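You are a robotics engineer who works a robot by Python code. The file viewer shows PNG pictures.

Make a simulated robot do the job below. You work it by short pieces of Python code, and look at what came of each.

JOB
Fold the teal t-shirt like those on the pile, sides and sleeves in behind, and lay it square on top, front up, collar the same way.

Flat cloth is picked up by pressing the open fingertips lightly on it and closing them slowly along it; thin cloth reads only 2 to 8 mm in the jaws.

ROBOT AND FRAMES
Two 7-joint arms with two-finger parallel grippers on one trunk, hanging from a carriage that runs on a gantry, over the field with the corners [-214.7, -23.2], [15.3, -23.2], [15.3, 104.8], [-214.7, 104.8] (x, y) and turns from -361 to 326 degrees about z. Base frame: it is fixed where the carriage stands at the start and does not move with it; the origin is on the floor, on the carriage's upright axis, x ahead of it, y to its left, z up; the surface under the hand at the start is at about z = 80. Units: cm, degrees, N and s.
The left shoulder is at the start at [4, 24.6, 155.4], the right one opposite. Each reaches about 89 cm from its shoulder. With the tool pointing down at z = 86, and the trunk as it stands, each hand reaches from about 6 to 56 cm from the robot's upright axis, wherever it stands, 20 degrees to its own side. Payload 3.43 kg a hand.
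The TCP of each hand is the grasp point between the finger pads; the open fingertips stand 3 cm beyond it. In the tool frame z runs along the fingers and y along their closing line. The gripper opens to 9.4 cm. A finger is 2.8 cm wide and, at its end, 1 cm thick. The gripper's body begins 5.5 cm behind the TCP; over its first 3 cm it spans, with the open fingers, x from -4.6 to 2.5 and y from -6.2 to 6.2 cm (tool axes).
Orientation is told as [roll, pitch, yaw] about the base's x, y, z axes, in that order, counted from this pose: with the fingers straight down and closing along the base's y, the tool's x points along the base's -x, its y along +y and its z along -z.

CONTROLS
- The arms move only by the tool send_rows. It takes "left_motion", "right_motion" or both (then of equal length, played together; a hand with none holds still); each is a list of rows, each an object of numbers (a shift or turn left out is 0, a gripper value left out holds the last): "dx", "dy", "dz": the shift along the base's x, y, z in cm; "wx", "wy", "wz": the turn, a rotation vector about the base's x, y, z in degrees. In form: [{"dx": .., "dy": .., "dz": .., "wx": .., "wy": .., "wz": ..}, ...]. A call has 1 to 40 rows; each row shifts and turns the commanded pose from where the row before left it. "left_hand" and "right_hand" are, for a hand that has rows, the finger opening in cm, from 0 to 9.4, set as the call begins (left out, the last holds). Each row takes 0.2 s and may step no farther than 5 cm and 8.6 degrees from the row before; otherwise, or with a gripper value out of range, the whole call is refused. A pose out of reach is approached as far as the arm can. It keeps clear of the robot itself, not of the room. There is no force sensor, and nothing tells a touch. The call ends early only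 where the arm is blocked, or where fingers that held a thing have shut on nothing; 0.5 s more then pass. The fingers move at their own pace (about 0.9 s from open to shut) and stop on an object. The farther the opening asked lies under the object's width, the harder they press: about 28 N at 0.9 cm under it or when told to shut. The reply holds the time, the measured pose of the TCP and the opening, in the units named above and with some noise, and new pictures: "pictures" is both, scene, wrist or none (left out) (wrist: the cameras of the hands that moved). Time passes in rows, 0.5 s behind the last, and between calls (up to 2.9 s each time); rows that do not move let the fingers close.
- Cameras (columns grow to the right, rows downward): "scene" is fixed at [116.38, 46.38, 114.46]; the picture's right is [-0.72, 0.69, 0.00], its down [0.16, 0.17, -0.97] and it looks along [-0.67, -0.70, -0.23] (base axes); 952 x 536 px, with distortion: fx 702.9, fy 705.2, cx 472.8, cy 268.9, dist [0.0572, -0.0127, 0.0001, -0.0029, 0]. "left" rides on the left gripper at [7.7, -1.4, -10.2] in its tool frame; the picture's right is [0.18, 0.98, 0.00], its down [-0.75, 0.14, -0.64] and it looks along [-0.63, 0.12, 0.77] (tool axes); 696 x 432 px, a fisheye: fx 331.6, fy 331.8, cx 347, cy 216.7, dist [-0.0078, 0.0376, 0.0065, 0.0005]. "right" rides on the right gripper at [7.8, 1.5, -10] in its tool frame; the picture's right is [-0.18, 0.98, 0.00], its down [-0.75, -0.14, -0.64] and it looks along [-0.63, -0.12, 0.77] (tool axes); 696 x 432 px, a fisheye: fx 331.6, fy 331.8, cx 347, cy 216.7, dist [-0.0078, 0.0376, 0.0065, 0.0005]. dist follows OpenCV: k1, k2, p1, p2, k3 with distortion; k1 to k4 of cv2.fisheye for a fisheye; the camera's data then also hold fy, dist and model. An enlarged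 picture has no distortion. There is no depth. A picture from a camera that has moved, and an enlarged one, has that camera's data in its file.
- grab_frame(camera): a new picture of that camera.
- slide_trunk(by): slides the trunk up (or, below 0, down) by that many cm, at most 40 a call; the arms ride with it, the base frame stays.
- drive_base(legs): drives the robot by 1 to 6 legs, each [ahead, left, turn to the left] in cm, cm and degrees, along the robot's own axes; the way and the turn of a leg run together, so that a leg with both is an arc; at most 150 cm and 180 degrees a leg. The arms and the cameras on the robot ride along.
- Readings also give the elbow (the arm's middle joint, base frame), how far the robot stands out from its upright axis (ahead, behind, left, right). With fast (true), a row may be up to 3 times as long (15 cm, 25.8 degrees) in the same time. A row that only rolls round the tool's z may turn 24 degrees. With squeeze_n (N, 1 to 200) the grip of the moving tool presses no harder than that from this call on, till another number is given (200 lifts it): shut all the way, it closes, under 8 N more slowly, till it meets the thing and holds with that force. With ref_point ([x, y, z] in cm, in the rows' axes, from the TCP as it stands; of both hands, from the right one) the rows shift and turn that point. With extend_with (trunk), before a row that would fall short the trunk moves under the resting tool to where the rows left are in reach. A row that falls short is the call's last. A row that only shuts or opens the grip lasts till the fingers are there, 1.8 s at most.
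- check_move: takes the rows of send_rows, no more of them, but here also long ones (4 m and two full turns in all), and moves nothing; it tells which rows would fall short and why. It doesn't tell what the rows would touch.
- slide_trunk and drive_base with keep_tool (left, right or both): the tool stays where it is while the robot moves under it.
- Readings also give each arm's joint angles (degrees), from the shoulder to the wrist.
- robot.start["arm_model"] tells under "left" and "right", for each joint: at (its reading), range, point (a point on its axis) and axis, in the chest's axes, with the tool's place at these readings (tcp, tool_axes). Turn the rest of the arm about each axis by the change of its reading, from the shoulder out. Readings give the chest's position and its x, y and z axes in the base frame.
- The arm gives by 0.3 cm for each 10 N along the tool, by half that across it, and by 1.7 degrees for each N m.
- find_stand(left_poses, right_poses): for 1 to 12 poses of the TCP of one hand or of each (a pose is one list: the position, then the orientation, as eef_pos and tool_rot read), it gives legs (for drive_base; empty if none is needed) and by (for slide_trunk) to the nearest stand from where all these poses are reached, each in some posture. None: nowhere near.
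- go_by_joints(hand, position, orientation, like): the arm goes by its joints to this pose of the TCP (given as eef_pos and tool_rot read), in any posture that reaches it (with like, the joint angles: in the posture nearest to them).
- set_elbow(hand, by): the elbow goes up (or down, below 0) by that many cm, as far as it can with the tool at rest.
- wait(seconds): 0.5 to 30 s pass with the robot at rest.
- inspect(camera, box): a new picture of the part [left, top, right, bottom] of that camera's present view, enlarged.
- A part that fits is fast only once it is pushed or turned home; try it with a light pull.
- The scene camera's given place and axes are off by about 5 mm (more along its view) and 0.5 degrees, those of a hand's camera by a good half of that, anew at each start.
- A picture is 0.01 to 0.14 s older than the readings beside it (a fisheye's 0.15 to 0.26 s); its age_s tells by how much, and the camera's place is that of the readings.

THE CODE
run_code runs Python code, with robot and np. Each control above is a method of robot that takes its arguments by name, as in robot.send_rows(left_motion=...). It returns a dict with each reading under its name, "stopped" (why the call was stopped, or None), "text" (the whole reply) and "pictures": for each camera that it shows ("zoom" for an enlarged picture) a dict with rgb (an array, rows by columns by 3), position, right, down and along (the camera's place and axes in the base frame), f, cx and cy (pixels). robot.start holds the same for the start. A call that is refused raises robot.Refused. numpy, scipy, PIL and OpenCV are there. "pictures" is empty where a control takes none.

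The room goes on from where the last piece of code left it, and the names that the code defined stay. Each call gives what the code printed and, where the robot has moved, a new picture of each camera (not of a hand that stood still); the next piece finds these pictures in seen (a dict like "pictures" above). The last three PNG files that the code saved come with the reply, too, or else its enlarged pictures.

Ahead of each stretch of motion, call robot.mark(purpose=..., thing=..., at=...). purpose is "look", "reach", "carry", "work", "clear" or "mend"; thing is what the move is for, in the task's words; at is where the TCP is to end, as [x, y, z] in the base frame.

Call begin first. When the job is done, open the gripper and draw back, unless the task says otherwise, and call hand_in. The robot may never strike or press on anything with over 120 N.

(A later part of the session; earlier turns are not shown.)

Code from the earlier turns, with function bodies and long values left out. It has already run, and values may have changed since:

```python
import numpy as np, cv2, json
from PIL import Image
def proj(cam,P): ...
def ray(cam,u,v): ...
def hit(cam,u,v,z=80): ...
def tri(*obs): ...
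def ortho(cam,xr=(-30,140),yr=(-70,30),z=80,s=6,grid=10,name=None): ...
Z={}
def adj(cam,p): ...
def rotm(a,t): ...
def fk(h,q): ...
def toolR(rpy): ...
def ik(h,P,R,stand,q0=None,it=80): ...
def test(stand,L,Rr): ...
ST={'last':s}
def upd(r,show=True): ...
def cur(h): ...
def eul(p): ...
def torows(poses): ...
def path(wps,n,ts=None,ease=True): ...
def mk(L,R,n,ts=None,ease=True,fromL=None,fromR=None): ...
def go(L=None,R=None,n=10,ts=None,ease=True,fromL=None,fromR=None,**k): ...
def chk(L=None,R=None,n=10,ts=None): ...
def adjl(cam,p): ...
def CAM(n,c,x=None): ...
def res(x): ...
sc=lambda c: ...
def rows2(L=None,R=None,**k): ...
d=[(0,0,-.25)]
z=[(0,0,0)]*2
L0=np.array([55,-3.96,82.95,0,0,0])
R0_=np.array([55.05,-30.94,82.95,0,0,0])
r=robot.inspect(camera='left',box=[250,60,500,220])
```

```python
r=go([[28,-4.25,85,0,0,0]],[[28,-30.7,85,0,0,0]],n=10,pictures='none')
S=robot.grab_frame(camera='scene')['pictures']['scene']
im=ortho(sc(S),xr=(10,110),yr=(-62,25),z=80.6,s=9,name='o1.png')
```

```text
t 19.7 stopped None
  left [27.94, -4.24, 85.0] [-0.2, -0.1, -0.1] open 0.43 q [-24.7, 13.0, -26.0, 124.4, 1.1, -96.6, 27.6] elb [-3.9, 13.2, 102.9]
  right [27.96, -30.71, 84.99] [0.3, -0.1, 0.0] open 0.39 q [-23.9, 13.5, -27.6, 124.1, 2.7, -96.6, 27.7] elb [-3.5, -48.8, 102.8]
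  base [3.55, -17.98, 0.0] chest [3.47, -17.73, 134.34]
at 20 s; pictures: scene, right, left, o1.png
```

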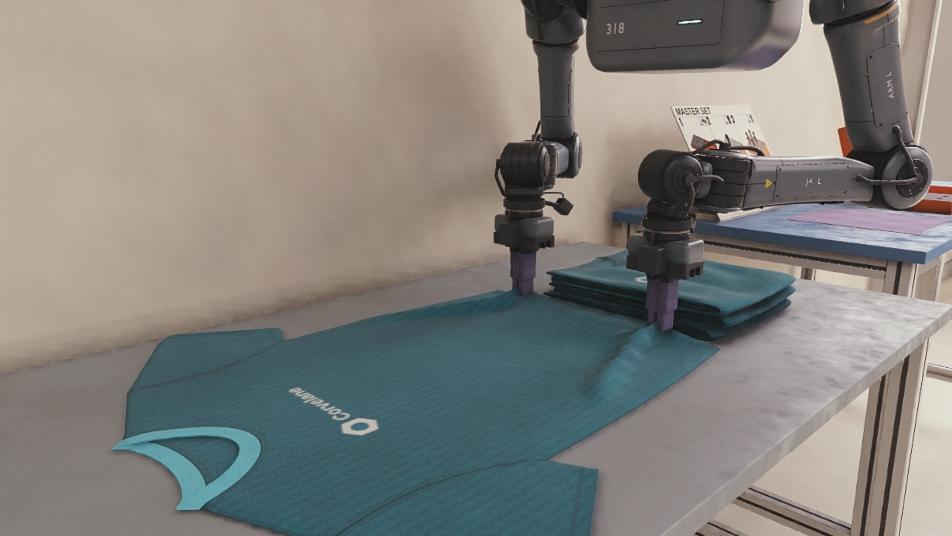

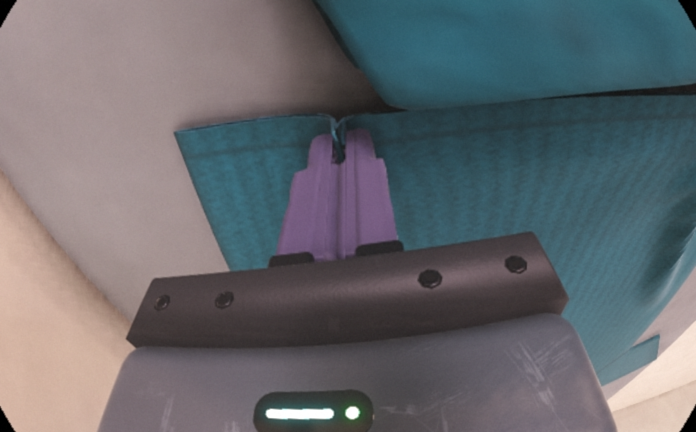

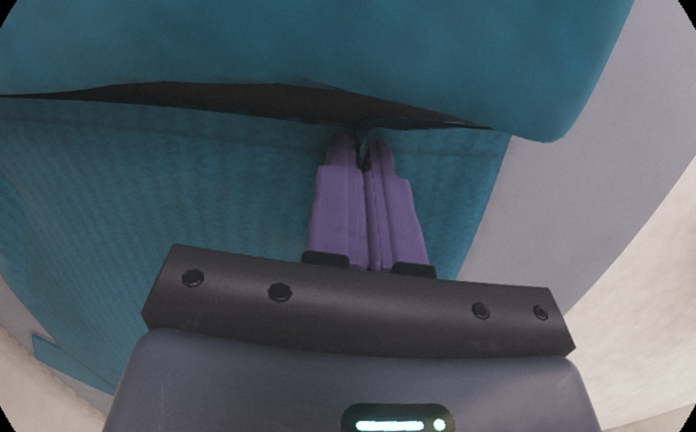

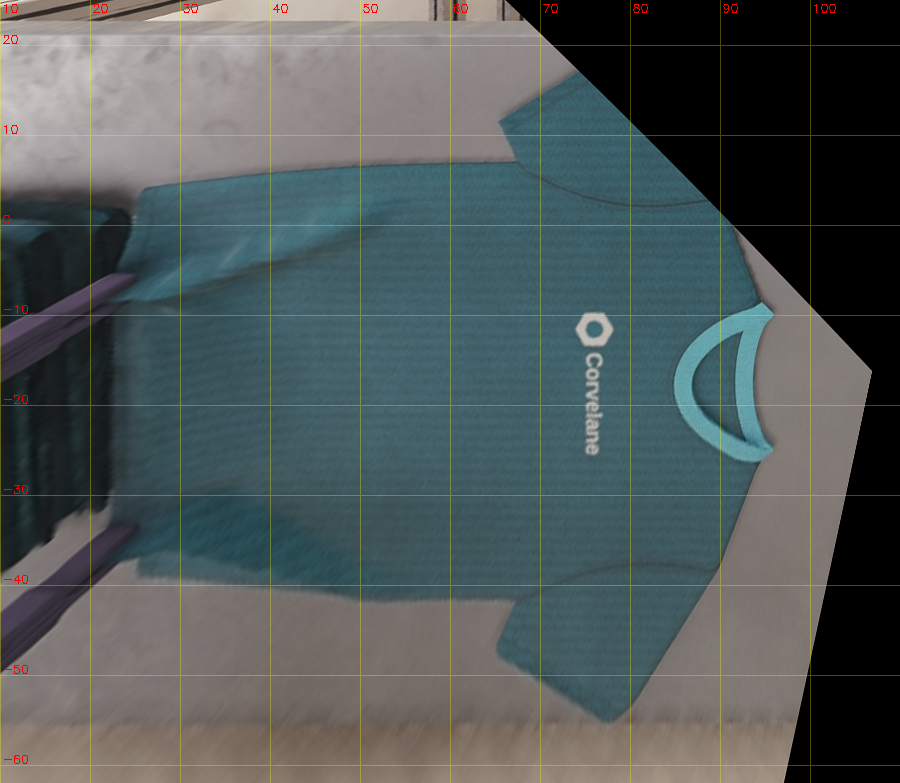

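```python
B1={c:seen[c] for c in ('left','right')}
S1=S
for n,c,b in [('sh','scene',[100,410,400,536])]:
    r=robot.inspect(camera=c,box=b); Z[n]=r['pictures']['zoom']
W=[[28,-30.7,85.4,0,0,0],[31,-31,88,0,0,-4],[56,-42,89,0,0,-40]]
t=chk(None,W,14,ts=[0,3.5,6,14])
```

```text
every row is in reach
at 20 s; pictures: scene, 059_zoom.png
```

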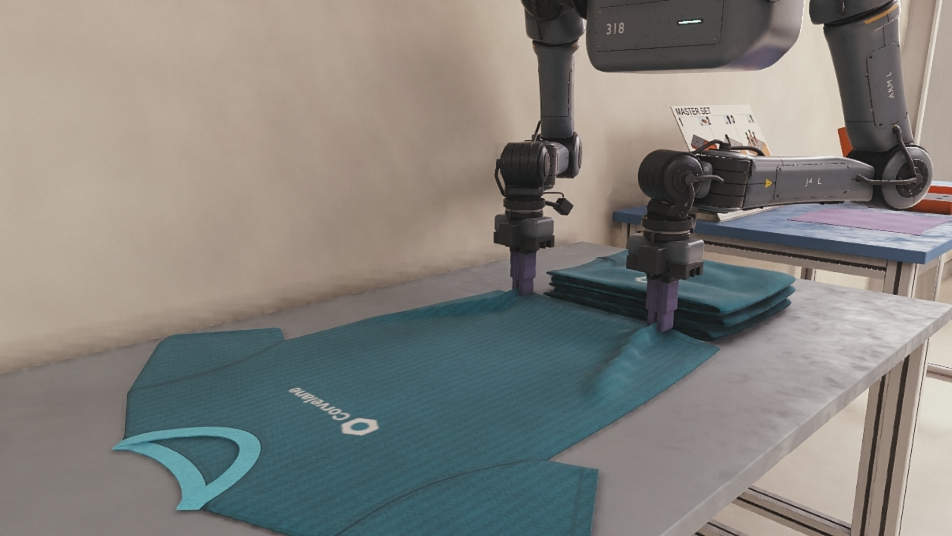

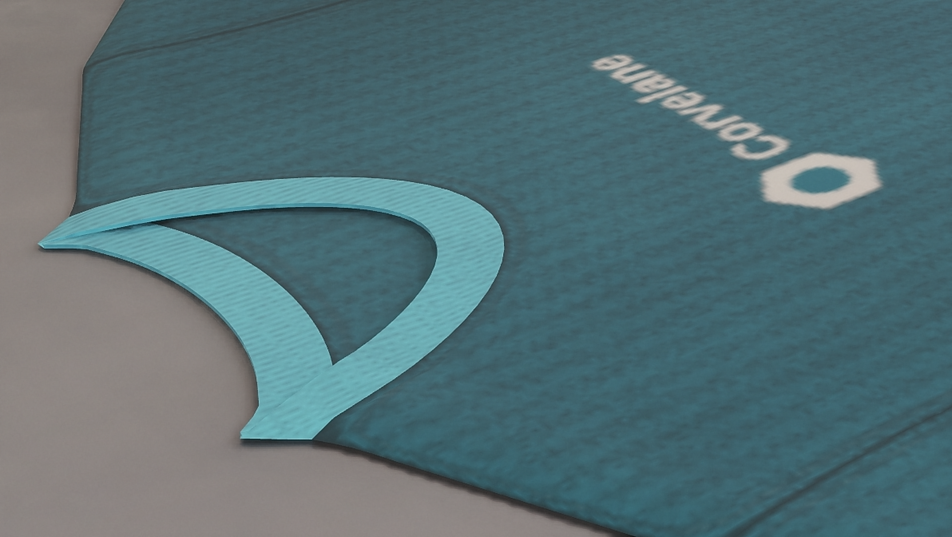

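```python
robot.mark(purpose='reach',thing='shoulder of the teal t-shirt, at the fold line',at=[89.7,-3.9,83.3])
r=go(None,W,n=14,ts=[0,3.5,6,14],right_hand=5.0,pictures='none')
def arc(x,y,hd):
    l=ST['last']; x0,y0,h0=l['robot x, y, heading']; th=np.radians(hd-h0)
    d=rotm([0,0,1],-np.radians(h0)-th/2)[:2,:2]@np.array([x-x0,y-y0]); k=1 if abs(th)<1e-6 else (th/2)/np.sin(th/2)
    return [float(k*d[0]),float(k*d[1]),float(hd-h0)]
leg=arc(15.0,-22.3,62); print(leg)
r=upd(robot.drive_base(legs=[leg],keep_tool='left')); print(r['text'])
```

```text
t 23.2 stopped None
  left [27.86, -4.12, 84.99] [0.1, 0.0, -0.1] open 0.43 q [-24.6, 13.2, -26.0, 124.4, 1.1, -96.7, 27.8] elb [-3.9, 13.3, 102.9]
  right [55.97, -42.13, 88.99] [-0.3, 0.3, -40.1] open 5.03 q [17.2, 1.8, -4.8, 86.0, 13.4, -103.7, 31.1] elb [20.4, -43.1, 102.9]
  base [3.55, -17.98, 0.0] chest [3.43, -17.72, 134.34]
[7.9729433152403795, -10.085041397236697, 62.0]
t 32.5 stopped None
  left [27.77, -3.9, 85.01] [0.2, 0.1, 0.7] open 0.43 q [-9.2, 5.5, -49.4, 110.6, -19.2, -101.1, 6.5] elb [-7.5, -9.7, 100.5]
  right [60.76, 13.39, 89.0] [-0.3, 0.2, 22.6] open 5.03 q [17.0, 1.8, -4.9, 86.2, 13.4, -103.7, 31.1] elb [45.3, -18.7, 102.9]
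  base [14.81, -21.89, 62.5] chest [14.93, -21.97, 134.34]
t: 32.5
left_eef_pos: [27.77, -3.9, 85.01]
left_tool_rot: [0.2, 0.1, 0.7]
left_opening: 0.43
left_joint angles: [-9.2, 5.5, -49.4, 110.6, -19.2, -101.1, 6.5]
left_elbow: [-7.5, -9.7, 100.5]
right_eef_pos: [60.76, 13.39, 89.0]
right_tool_rot: [-0.3, 0.2, 22.6]
right_opening: 5.03
right_joint angles: [17.0, 1.8, -4.9, 86.2, 13.4, -103.7, 31.1]
right_elbow: [45.3, -18.7, 102.9]
trunk travel left (down, up): [-49.6, 28.5]
robot x, y, heading: [14.81, -21.89, 62.5]
stands out: [58.0, 9.0, 33.0, 31.0]
chest position: [14.93, -21.97, 134.34]
chest axes: [[0.4605, 0.8876, -0.0001], [-0.8876, 0.4605, -0.0001], [0.0, 0.0002, 1.0]]
at 33 s; pictures: scene, right, left
```

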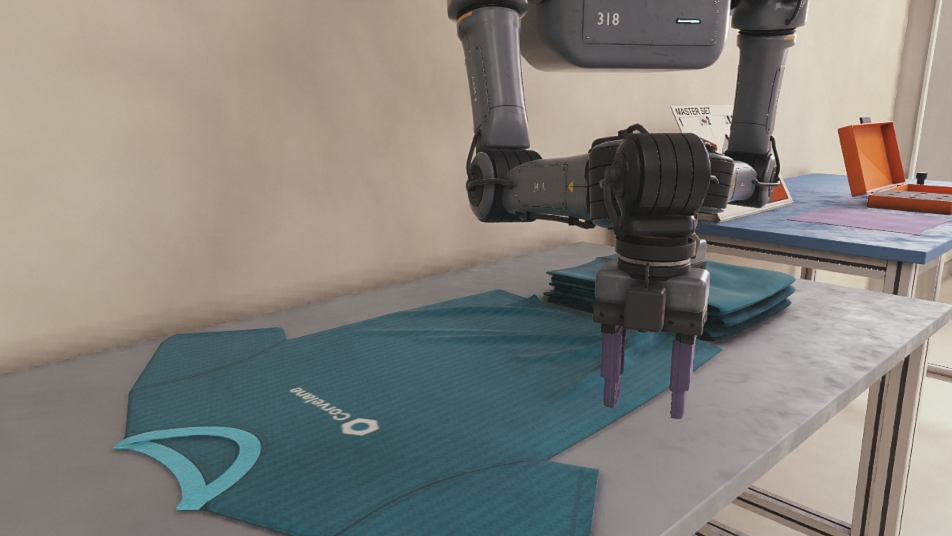

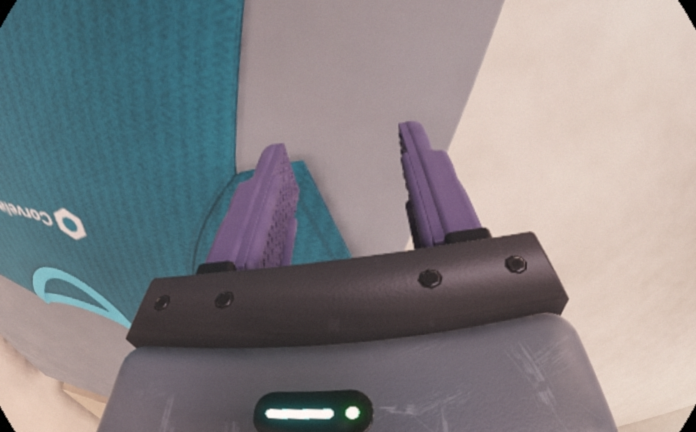

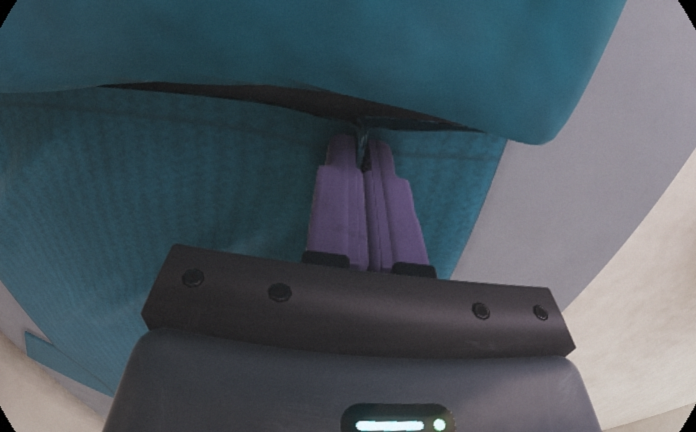

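```python
c=sc(Z['sh'])
for n,uv in dict(tipR=(40,244),tipL=(241,437),neckL=(313,439),e1=(480,490),e2=(610,534),shR=(84,67),front=(503,250)).items(): print(n,hit(c,*uv,80.45).round(1))
W=[[76,3,88,0,0,10],[89.4,-3.8,85.5,0,0,0]]
t=chk(None,W+[[89.4,-3.8,82.9,0,0,0]],12)
if 'every row' in t: r=go(None,W,n=11,pictures='none')
C1=robot.grab_frame(camera='right')['pictures']['right']
im=ortho(CAM('right',C1),xr=(75,105),yr=(-32,22),z=80.5,s=14,grid=5,name='o1.png')
```

```text
tipR [ 95.7 -25.1  80.4]
tipL [ 95.8 -10.1  80.4]
neckL [94.5 -8.7 80.4]
e1 [92.5 -3.4 80.4]
e2 [91.1  0.6 80.4]
shR [ 89.7 -38.4  80.4]
front [ 85.7 -14.6  80.4]
every row is in reach
t 35.3 stopped None
  left [27.76, -3.86, 85.01] [0.2, 0.1, 0.7] open 0.43 q [-9.2, 5.5, -49.3, 110.6, -19.2, -101.1, 6.5] elb [-7.5, -9.7, 100.5]
  right [89.42, -3.78, 85.52] [0.0, 0.2, -0.2] open 5.03 q [28.4, 17.7, 29.6, 56.8, 11.3, -90.2, 17.3] elb [57.2, -19.6, 107.7]
  base [14.81, -21.89, 62.5] chest [14.92, -21.96, 134.34]
at 35 s; pictures: scene, right, o1.png
```

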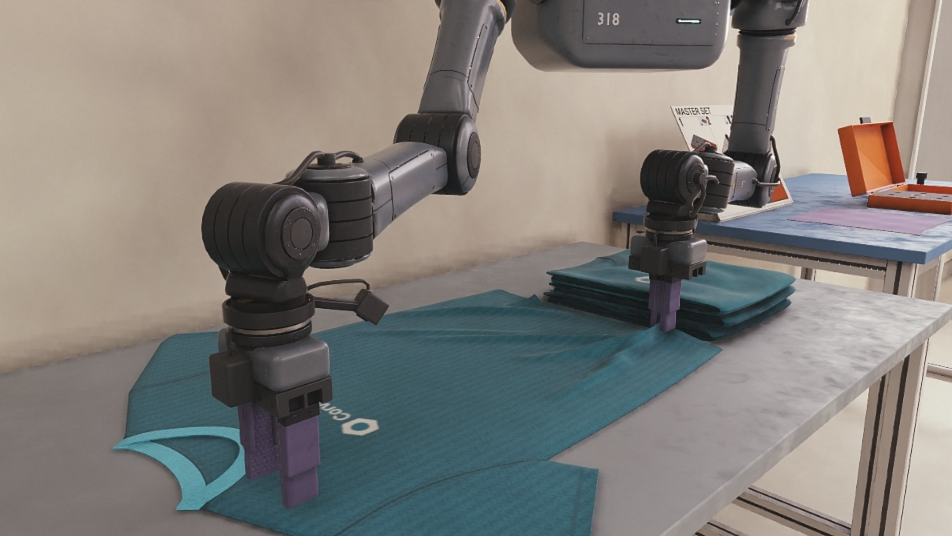

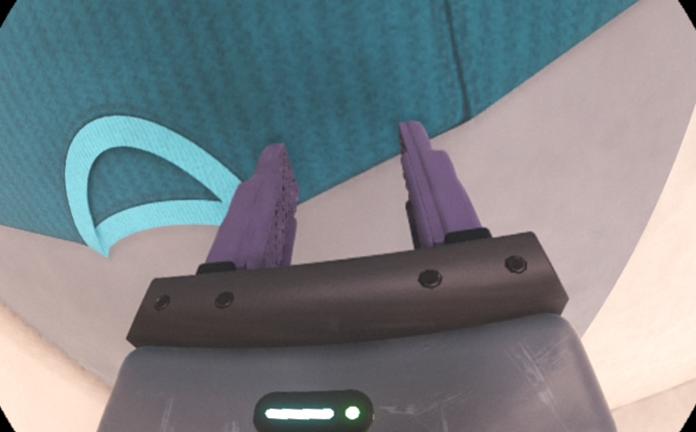

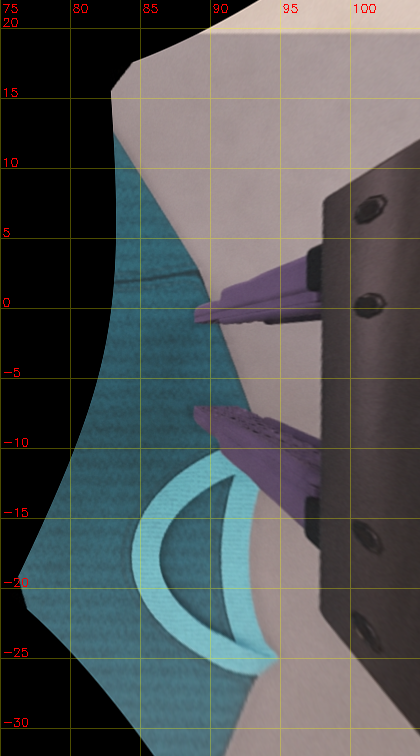

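```python
r=go(None,[[89.1,-4.0,83.02,0,0,0]],n=5,pictures='none')
z=[(0,0,0)]*2
r=rows2(None,z,right_hand=0,squeeze_n=7.5,pictures='none')
r=robot.inspect(camera='right',box=[210,60,460,240])
```

```text
t 36.8 stopped None
  left [27.8, -3.85, 85.01] [0.2, 0.1, 0.7] open 0.43 q [-9.2, 5.5, -49.3, 110.6, -19.2, -101.0, 6.5] elb [-7.5, -9.7, 100.5]
  right [89.21, -3.93, 83.24] [0.0, 0.1, -0.1] open 5.03 q [28.5, 17.4, 30.3, 53.3, 11.0, -86.4, 17.3] elb [57.1, -19.5, 107.7]
  base [14.8, -21.89, 62.5] chest [14.95, -21.95, 134.35]
t 41.0 stopped None
  left [27.81, -3.83, 85.02] [0.2, 0.1, 0.7] open 0.43 q [-9.2, 5.5, -49.3, 110.6, -19.2, -101.1, 6.5] elb [-7.5, -9.7, 100.5]
  right [89.21, -3.93, 83.26] [0.2, -0.4, -0.1] open 0.7 q [28.1, 17.2, 30.4, 54.1, 11.0, -86.2, 17.2] elb [56.8, -19.6, 107.5]
  base [14.8, -21.88, 62.5] chest [14.95, -21.94, 134.34]
at 41 s; pictures: scene, right, 071_zoom.png
```

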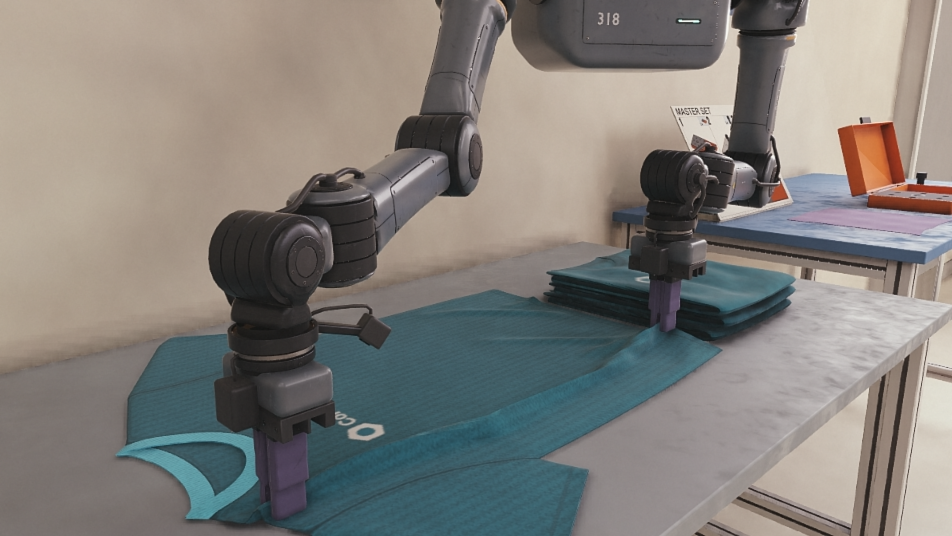

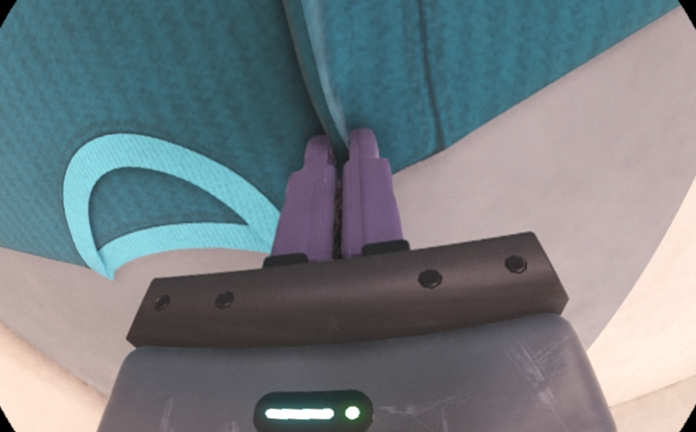

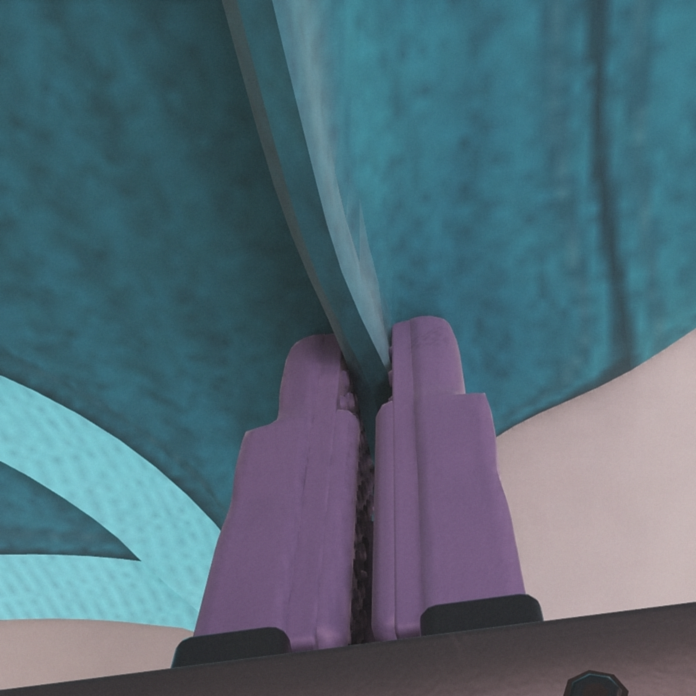

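```python
robot.mark(purpose='work',thing='teal t-shirt, lifted by its first fold line',at=[90,-3.9,113])
r=rows2(None,[(0,0,0)]*3,squeeze_n=200,pictures='none')
r=go(None,[[89.9,-3.9,85,0,0,0]],n=4,fromR=np.array([89.1,-4.0,83.02,0,0,0]),pictures='none')
if r['right_opening']>0.25:
    r=upd(robot.slide_trunk(by=28))
```

```text
t 41.7 stopped None
  left [27.81, -3.84, 85.02] [0.2, 0.1, 0.7] open 0.43 q [-9.2, 5.5, -49.3, 110.6, -19.2, -101.1, 6.5] elb [-7.5, -9.7, 100.5]
  right [89.21, -3.94, 83.26] [0.2, -0.4, -0.1] open 0.7 q [28.1, 17.2, 30.4, 54.1, 11.0, -86.2, 17.2] elb [56.8, -19.6, 107.5]
  base [14.81, -21.89, 62.5] chest [14.96, -21.94, 134.34]
t 42.9 stopped None
  left [27.77, -3.86, 85.02] [0.2, 0.1, 0.7] open 0.43 q [-9.2, 5.5, -49.3, 110.6, -19.2, -101.1, 6.5] elb [-7.5, -9.7, 100.5]
  right [89.85, -3.88, 84.95] [0.2, -0.3, 0.0] open 0.39 q [28.9, 18.0, 29.9, 55.1, 11.1, -88.4, 17.1] elb [57.4, -19.5, 107.9]
  base [14.81, -21.89, 62.5] chest [14.92, -21.96, 134.34]
t 46.8 stopped None
  left [27.76, -3.86, 112.91] [0.2, 0.1, 0.7] open 0.43 q [-9.2, 5.6, -49.4, 110.5, -19.1, -100.9, 6.5] elb [-7.5, -9.7, 128.5]
  right [89.83, -3.89, 112.88] [0.2, -0.2, -0.1] open 0.39 q [28.9, 18.0, 29.9, 55.0, 11.2, -88.3, 17.0] elb [57.4, -19.5, 135.9]
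  base [14.8, -21.89, 62.5] chest [14.92, -21.96, 162.33]
at 47 s; pictures: scene, right, left
```

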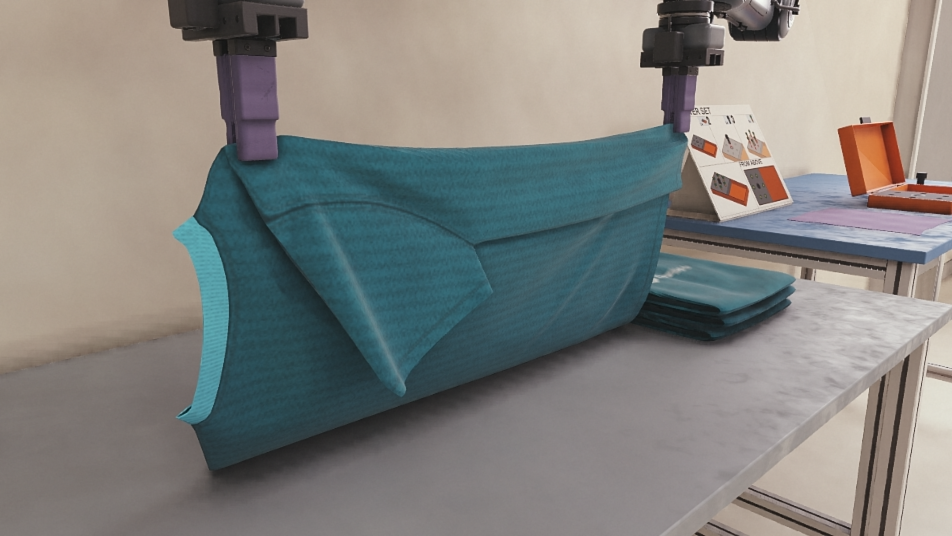

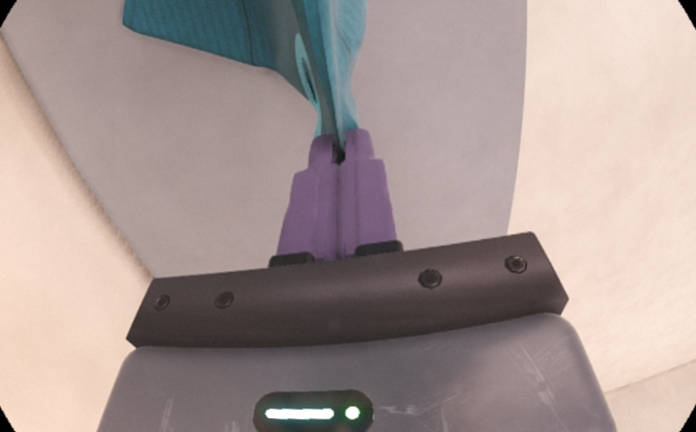

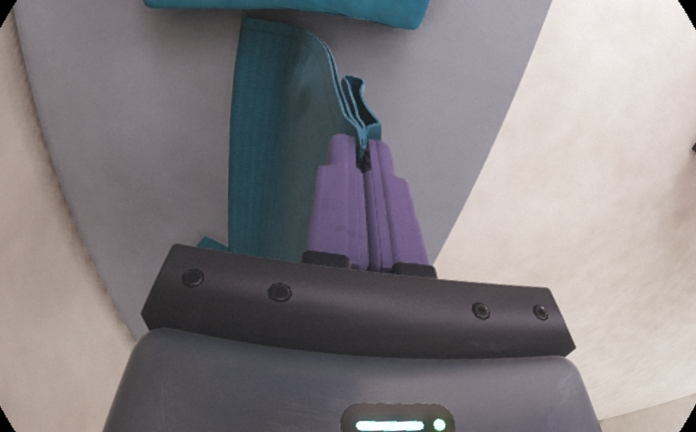

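```python
def orthov(cam,o,ax,ar,zr,s=9,name='v.png'):
    a=np.arange(ar[0],ar[1],1/s); zs=np.arange(zr[1],zr[0],-1/s); A,Zz=np.meshgrid(a,zs)
    P=np.array(o,float)+A[...,None]*np.array(ax,float)+Zz[...,None]*np.array([0,0,1.])
    u,v,ok=proj(cam,P); im=cv2.remap(np.ascontiguousarray(cam['rgb']),np.where(ok,u,-9).astype('f4'),np.where(ok,v,-9).astype('f4'),cv2.INTER_CUBIC); o_=im.copy()
    for x in range(int(np.ceil(ar[0]/5)*5),int(ar[1]),5):
        c=int(round((x-ar[0])*s)); cv2.line(o_,(c,0),(c,o_.shape[0]),(255,255,0),1)
    for y in range(int(np.ceil(zr[0]/5)*5),int(zr[1])+1,5):
        c=int(round((zr[1]-y)*s)); cv2.line(o_,(0,c),(o_.shape[1],c),(255,255,0),1)
    im=cv2.addWeighted(o_,.25,im,.75,0)
    for x in range(int(np.ceil(ar[0]/10)*10),int(ar[1]),10): cv2.putText(im,str(x),(int((x-ar[0])*s)+2,12),0,.4,(255,0,0),1)
    for y in range(int(np.ceil(zr[0]/10)*10),int(zr[1])+1,10): cv2.putText(im,str(y),(2,int((zr[1]-y)*s)-2),0,.4,(255,0,0),1)
    Image.fromarray(im).save(name)
orthov(sc(seen['scene']),[0,-3.5,0],[1,0,0],(15,105),(75,122),s=10)
B2=dict(seen)
WL=[[27.8,6,123,14,0,0],[27.6,22,134.5,28,0,0]]; WR=[[89,-3.9,123,14,0,-10],[85,-3.9,134.5,28,0,-24]]
WL=[[27.9,6,123,14,0,-9],[28,22,134.5,28,0,-24]]
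t=chk(WL,WR,16,ts=[0,1,2.2])
```

```text
left hand would fall short: row 1, 2, 3, 4, 5, 6, 7, 8, 9, 10, 11, 12, 13, 14, 15, 16 (row 1: the arm would meet the robot's body; short by 0.4 cm and 1.0 degrees; another posture of the arm reaches the last pose; with extend_with the robot looks for a place from which the rows are in reach)
at 47 s; pictures: scene, v.png
```

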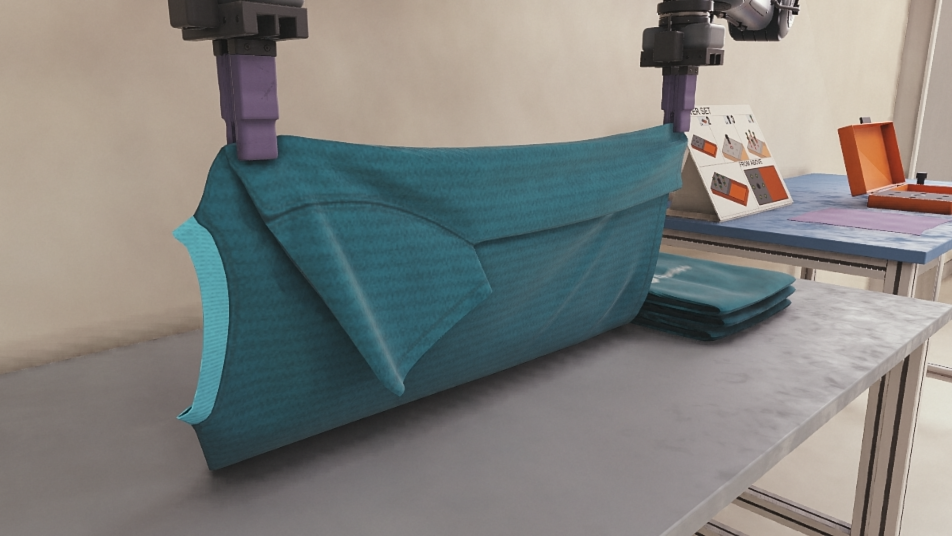

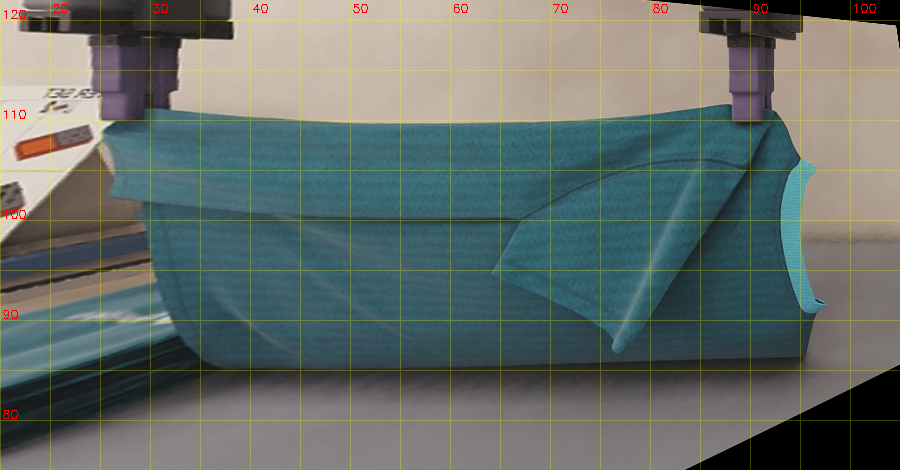

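```python
def ck(L=None,R=None,n=16,ts=None):
    return robot.check_move(**mk(L,R,n,ts))['text'][:170]
for nm,W in dict(
 out=[[28,10,113,0,0,0]],
 out_tilt=[[28,10,113,15,0,0]],
 out_yaw=[[28,10,113,0,0,-13]],
 tilt=[[27.8,-3.9,113,15,0,0]],
 yawm=[[27.8,-3.9,113,0,0,-15]],
 yawp=[[27.8,-3.9,113,0,0,15]],
 up=[[27.8,-3.9,118,0,0,0]],
 a=[[28,8,115,14,0,-11],[28,22,134.5,30,0,-24]],
 b=[[28,10,116,22,0,-13],[28,22,134.5,40,0,-24]],
 c=[[28,10,116,0,-10,-13],[28,22,134.5,30,-10,-24]],
 ).items(): print(nm,ck(W,None))
```

```text
out left hand would fall short: row 6, 7, 8, 9, 10, 11, 12, 13, 14, 15, 16 (row 6: the arm would meet the robot's body; short by 0.4 cm and 0.0 degrees; another posture of th
out_tilt every row is in reach
out_yaw left hand would fall short: row 5, 6, 7, 8, 9, 10, 11, 12, 13, 14, 15, 16 (row 5: the arm would meet the robot's body; short by 0.6 cm and 1.0 degrees; another posture of
tilt every row is in reach
yawm every row is in reach
yawp every row is in reach
up left hand would fall short: row 4, 5, 6, 7, 8, 9, 10, 11, 12, 13 (row 4: the arm would meet the robot's body; short by 0.3 cm and 0.0 degrees; another posture of the arm 
a every row is in reach
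b every row is in reach
c every row is in reach
at 47 s; pictures: scene
```

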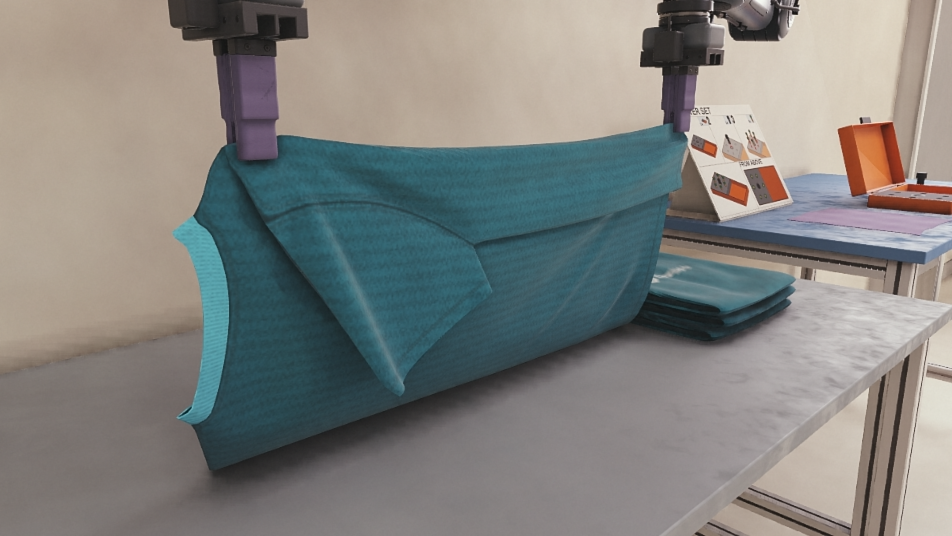

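```python
def ridge(c,psi,tau,D):
    # c: middle of the two fingertips; psi: direction left->right hand; tau: tilt about the ridge
    e=np.array([np.cos(np.radians(psi)),np.sin(np.radians(psi)),0]); tz=toolR([tau,0,psi])[:,2]
    return [np.r_[np.array(c)+sg*D/2*e-3*tz,tau,0,psi] for sg in (-1,1)]
def ridge_now():
    l,r_=cur('left'),cur('right'); tl=l[:3]+3*toolR(l[3:])[:,2]; tr=r_[:3]+3*toolR(r_[3:])[:,2]; d=tr-tl
    return np.r_[(tl+tr)/2,np.degrees(np.arctan2(d[1],d[0])),(l[3]+r_[3])/2,np.linalg.norm(d)]
def rmk(wps,n,ts=None,ease=True):
    Pth=path([ridge_now()]+list(wps),n,ts,ease); LR=[ridge(p[:3],*p[3:]) for p in Pth]
    L=[a for a,b in LR]; R=[b for a,b in LR]; L[0]=cur('left'); R[0]=cur('right')
    return dict(left_motion=torows(L),right_motion=torows(R))
print(ridge_now())
ch=np.array(ST['last']['chest position']); Rz=rotm([0,0,1],np.radians(62.5))
def cw(x,y,z): return list((Rz@np.array([x,y,0])+ch)[:2])+[z]
top=cw(49,-21,132)+[-27.5,30,62.6]; print(top, ridge(top[:3],*top[3:]))
W1=[[58.5,2.5,112.5,-10,14,62.3],top]
print(robot.check_move(**rmk(W1,18,ts=[0,1,2.6]))['text'])
for xr in (22,25,28):
    W2=W1+[cw(xr,-21,107)+[-27.5,5,62.6],cw(xr+14,-21,94)+[-27.5,-5,62.6]]
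    print(xr,robot.check_move(**rmk(W2,40,ts=[0,1,2.6,5,6.5],ease=False))['text'])
```

```text
[ 5.87975633e+01 -3.86456957e+00  1.09895030e+02 -2.76425530e-02
  2.00000000e-01  6.20858681e+01]
[np.float64(56.172909545259316), np.float64(11.806809947797149), 132, -27.5, 30, 62.6] [array([ 27.71684755,  24.92902529, 134.59807621,  30.        ,
         0.        , -27.5       ]), array([ 83.2437257 ,  -3.9764379 , 134.59807621,  30.        ,
         0.        , -27.5       ])]
every row is in reach
22 every row is in reach
25 every row is in reach
28 every row is in reach
at 47 s; pictures: scene
```

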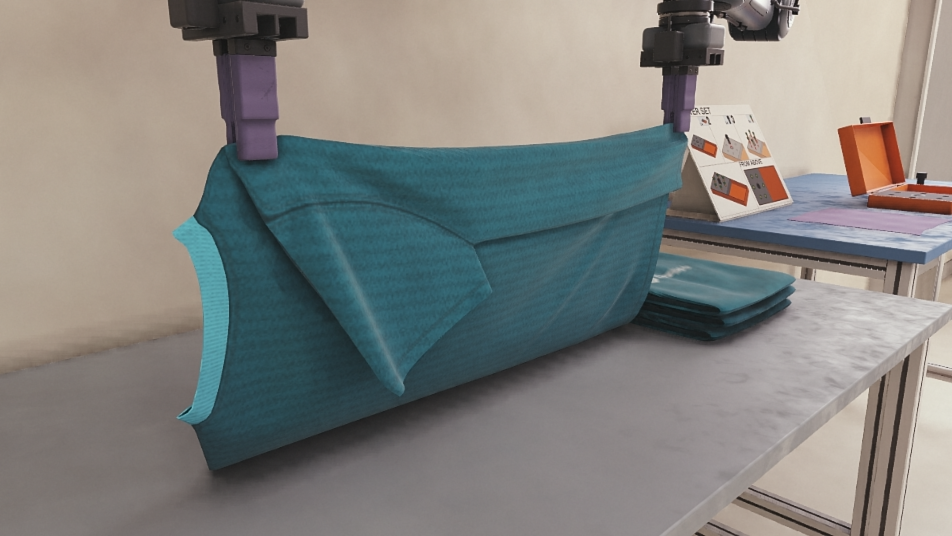

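```python
robot.mark(purpose='work',thing='teal t-shirt, lifted clear and turned collar to the wall',at=[64,-46.5,134.6])
r=upd(robot.send_rows(**rmk(W1,20,ts=[0,1,2.6]),pictures='none')); print(ridge_now())
```

```text
t 51.7 stopped None
  left [27.7, 24.88, 134.66] [30.2, 0.2, -27.5] open 0.43 q [9.7, -2.2, -17.1, 123.1, -30.0, -106.2, -45.8] elb [0.8, -0.4, 129.5]
  right [83.3, -3.96, 134.67] [29.6, 0.1, -27.2] open 0.35 q [23.3, 2.9, 40.4, 109.3, 21.6, -107.6, 29.2] elb [49.1, -17.7, 132.3]
  base [14.81, -21.89, 62.5] chest [14.92, -21.96, 162.33]
[ 56.18103423  11.79138626 132.06435529 -27.44094716  29.9
  62.63140511]
at 52 s; pictures: scene, right, left
```

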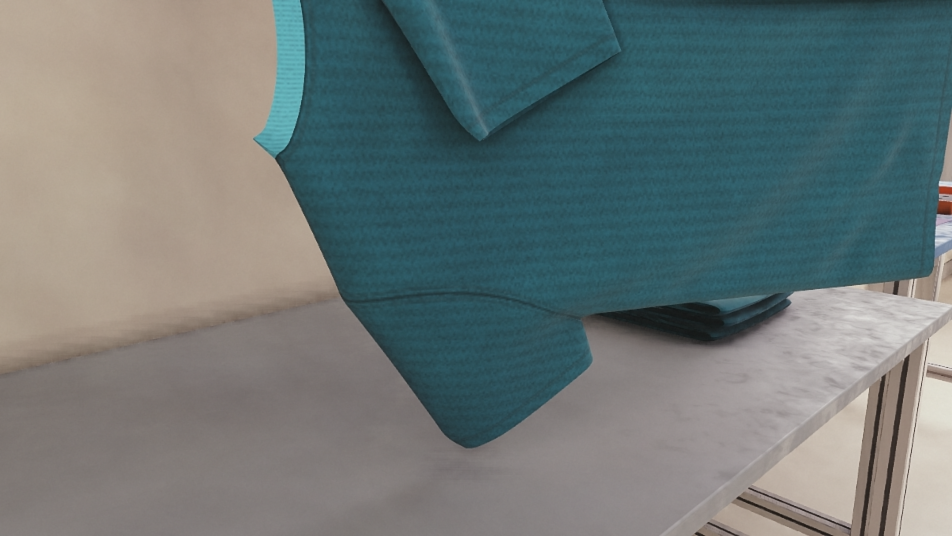

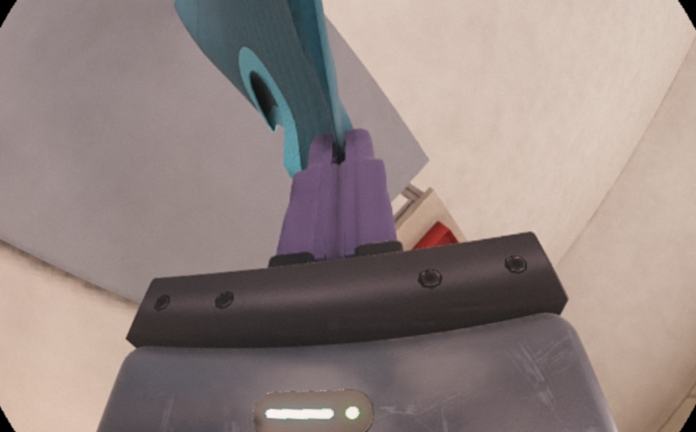

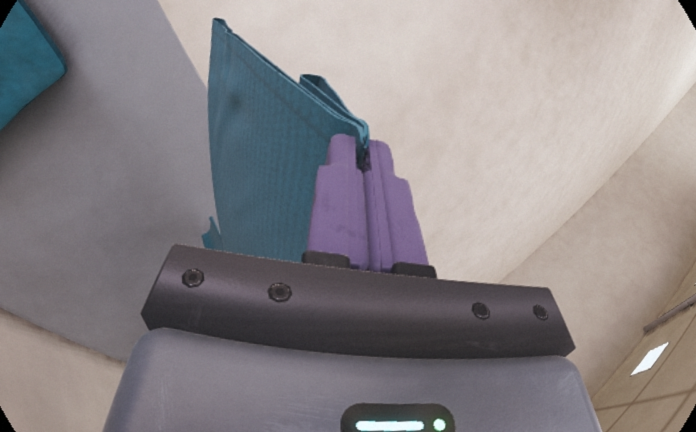

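```python
rn=ridge_now(); e=np.array([np.cos(np.radians(rn[3])),np.sin(np.radians(rn[3])),0])
orthov(sc(seen['scene']),[rn[0],rn[1],0],e,(-40,45),(75,125),s=10)
r=robot.inspect(camera='scene',box=[340,330,620,490])
```

```text
at 53 s; pictures: v.png
```

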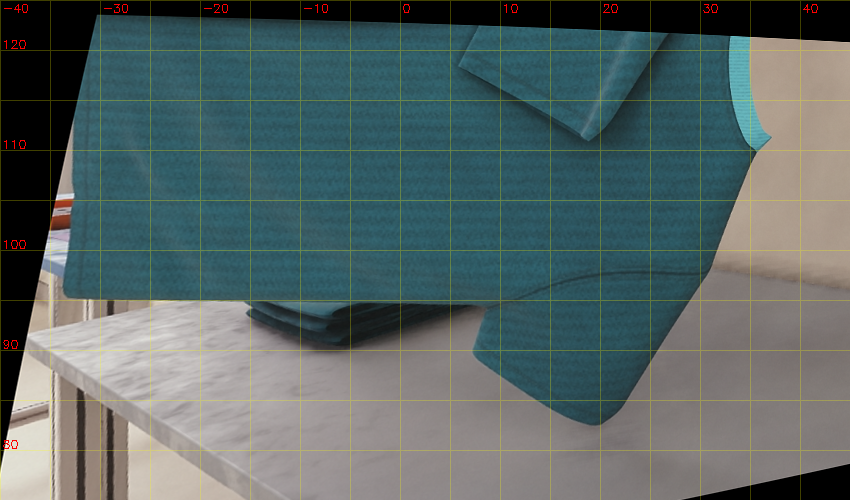

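```python
leg=arc(14.9,5.6,0); print(leg)
r=upd(robot.drive_base(legs=[leg])); print(ridge_now())
```

```text
[15.074362612660343, 24.659384994873403, -62.5]
t 56.0 stopped None
  left [62.81, 14.95, 134.66] [30.1, 0.1, -90.8] open 0.43 q [9.7, -2.2, -17.1, 123.1, -29.9, -106.1, -45.8] elb [28.1, 27.6, 129.5]
  right [62.0, -47.61, 134.69] [29.7, 0.1, -90.5] open 0.35 q [23.3, 2.8, 40.4, 109.5, 21.6, -107.6, 29.1] elb [34.4, -23.2, 132.3]
  base [15.06, 4.96, -0.7] chest [15.23, 5.34, 162.34]
[ 63.90040395 -16.34245001 132.07432956 -90.758462    29.9
  62.55743   ]
at 56 s; pictures: scene, right, left
```

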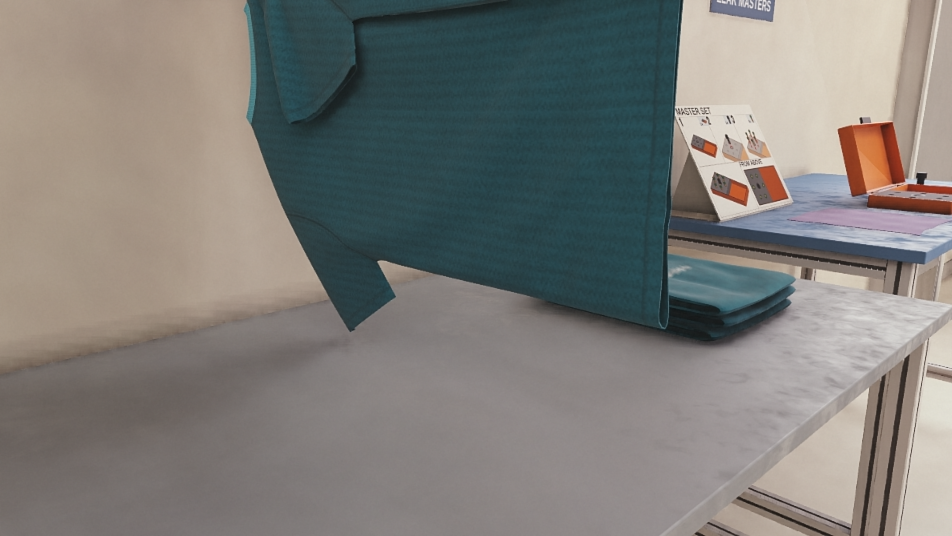

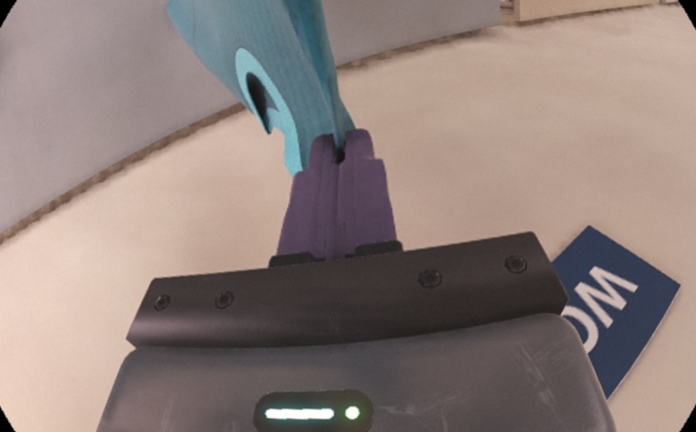

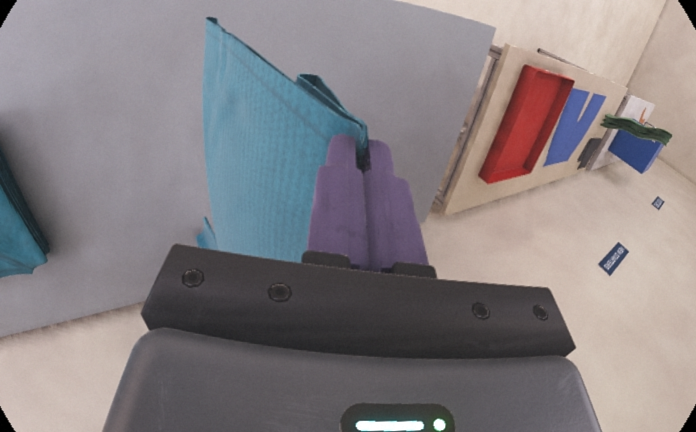

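```python
W=[[59.5,-16,129,-90.3,27,62.6],[38,-15.7,107,-90,6,62.6]]
kw=rmk(W,22); t=robot.check_move(**kw)['text']; print(t)
if 'every row' in t:
    robot.mark(purpose='work',thing='second side and sleeve of the teal t-shirt, folded in behind',at=[38,-47,110])
    r=upd(robot.send_rows(**kw,pictures='none')); print(ridge_now())
    S=robot.grab_frame(camera='scene')['pictures']['scene']
    im=ortho(sc(S),xr=(15,85),yr=(-62,25),z=80.6,s=9,grid=5,name='o1.png')
```

```text
every row is in reach
t 64.0 stopped None
  left [37.75, 15.58, 110.0] [6.0, 0.2, -89.9] open 0.43 q [-20.1, 21.4, -33.6, 120.4, -30.5, -87.0, -19.6] elb [11.1, 40.8, 131.2]
  right [37.83, -47.01, 110.08] [6.0, -0.2, -90.1] open 0.35 q [-2.6, -11.5, 56.9, 107.0, 19.0, -92.8, 12.7] elb [19.2, -15.1, 128.6]
  base [15.08, 4.97, -0.7] chest [15.26, 5.35, 162.34]
[ 38.10356674 -15.715      107.05645249 -89.92679254   6.
  62.61202598]
at 64 s; pictures: scene, right, left, o1.png
```

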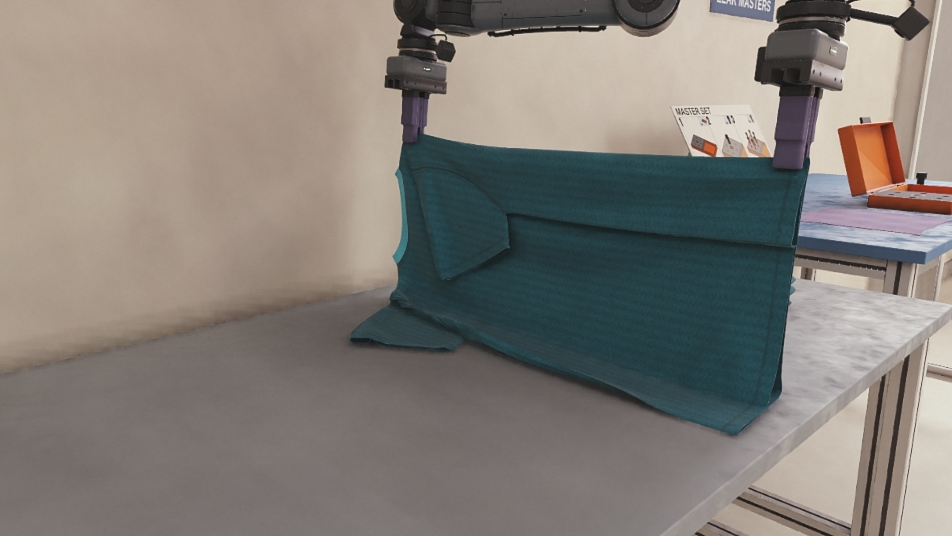

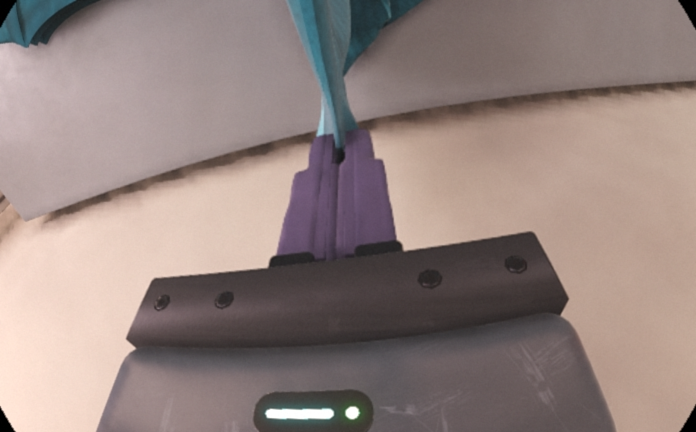

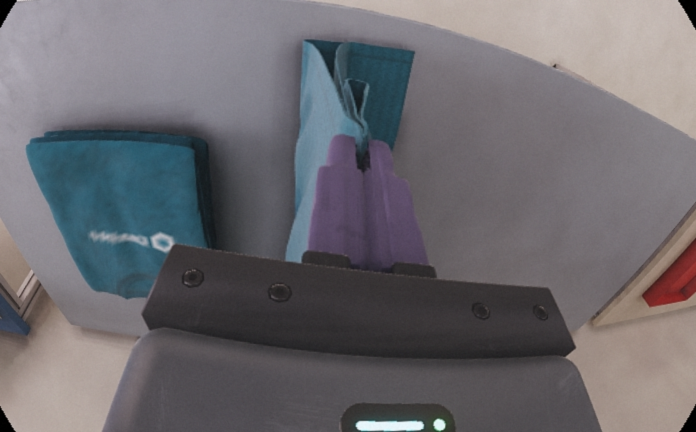

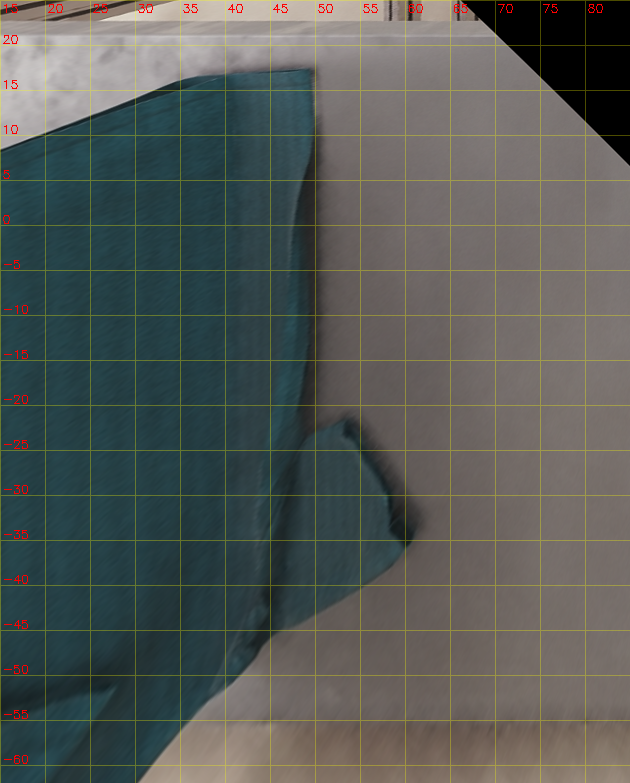

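```python
D1=dict(seen)
for n,c,b in [('a','scene',[330,240,560,380]),('b','left',[250,20,450,180]),('pile','left',[10,110,240,320])]:
    r=robot.inspect(camera=c,box=b); Z[n]=r['pictures']['zoom']
print(tri((CAM('left',D1['left']),414,51),(sc(S),736,435)))
```

```text
(array([48.52345798, 17.07165697, 80.16653723]), [0.00807955959112507, 0.008079559591129536])
at 65 s; pictures: 104_zoom.png, 105_zoom.png, 106_zoom.png
```

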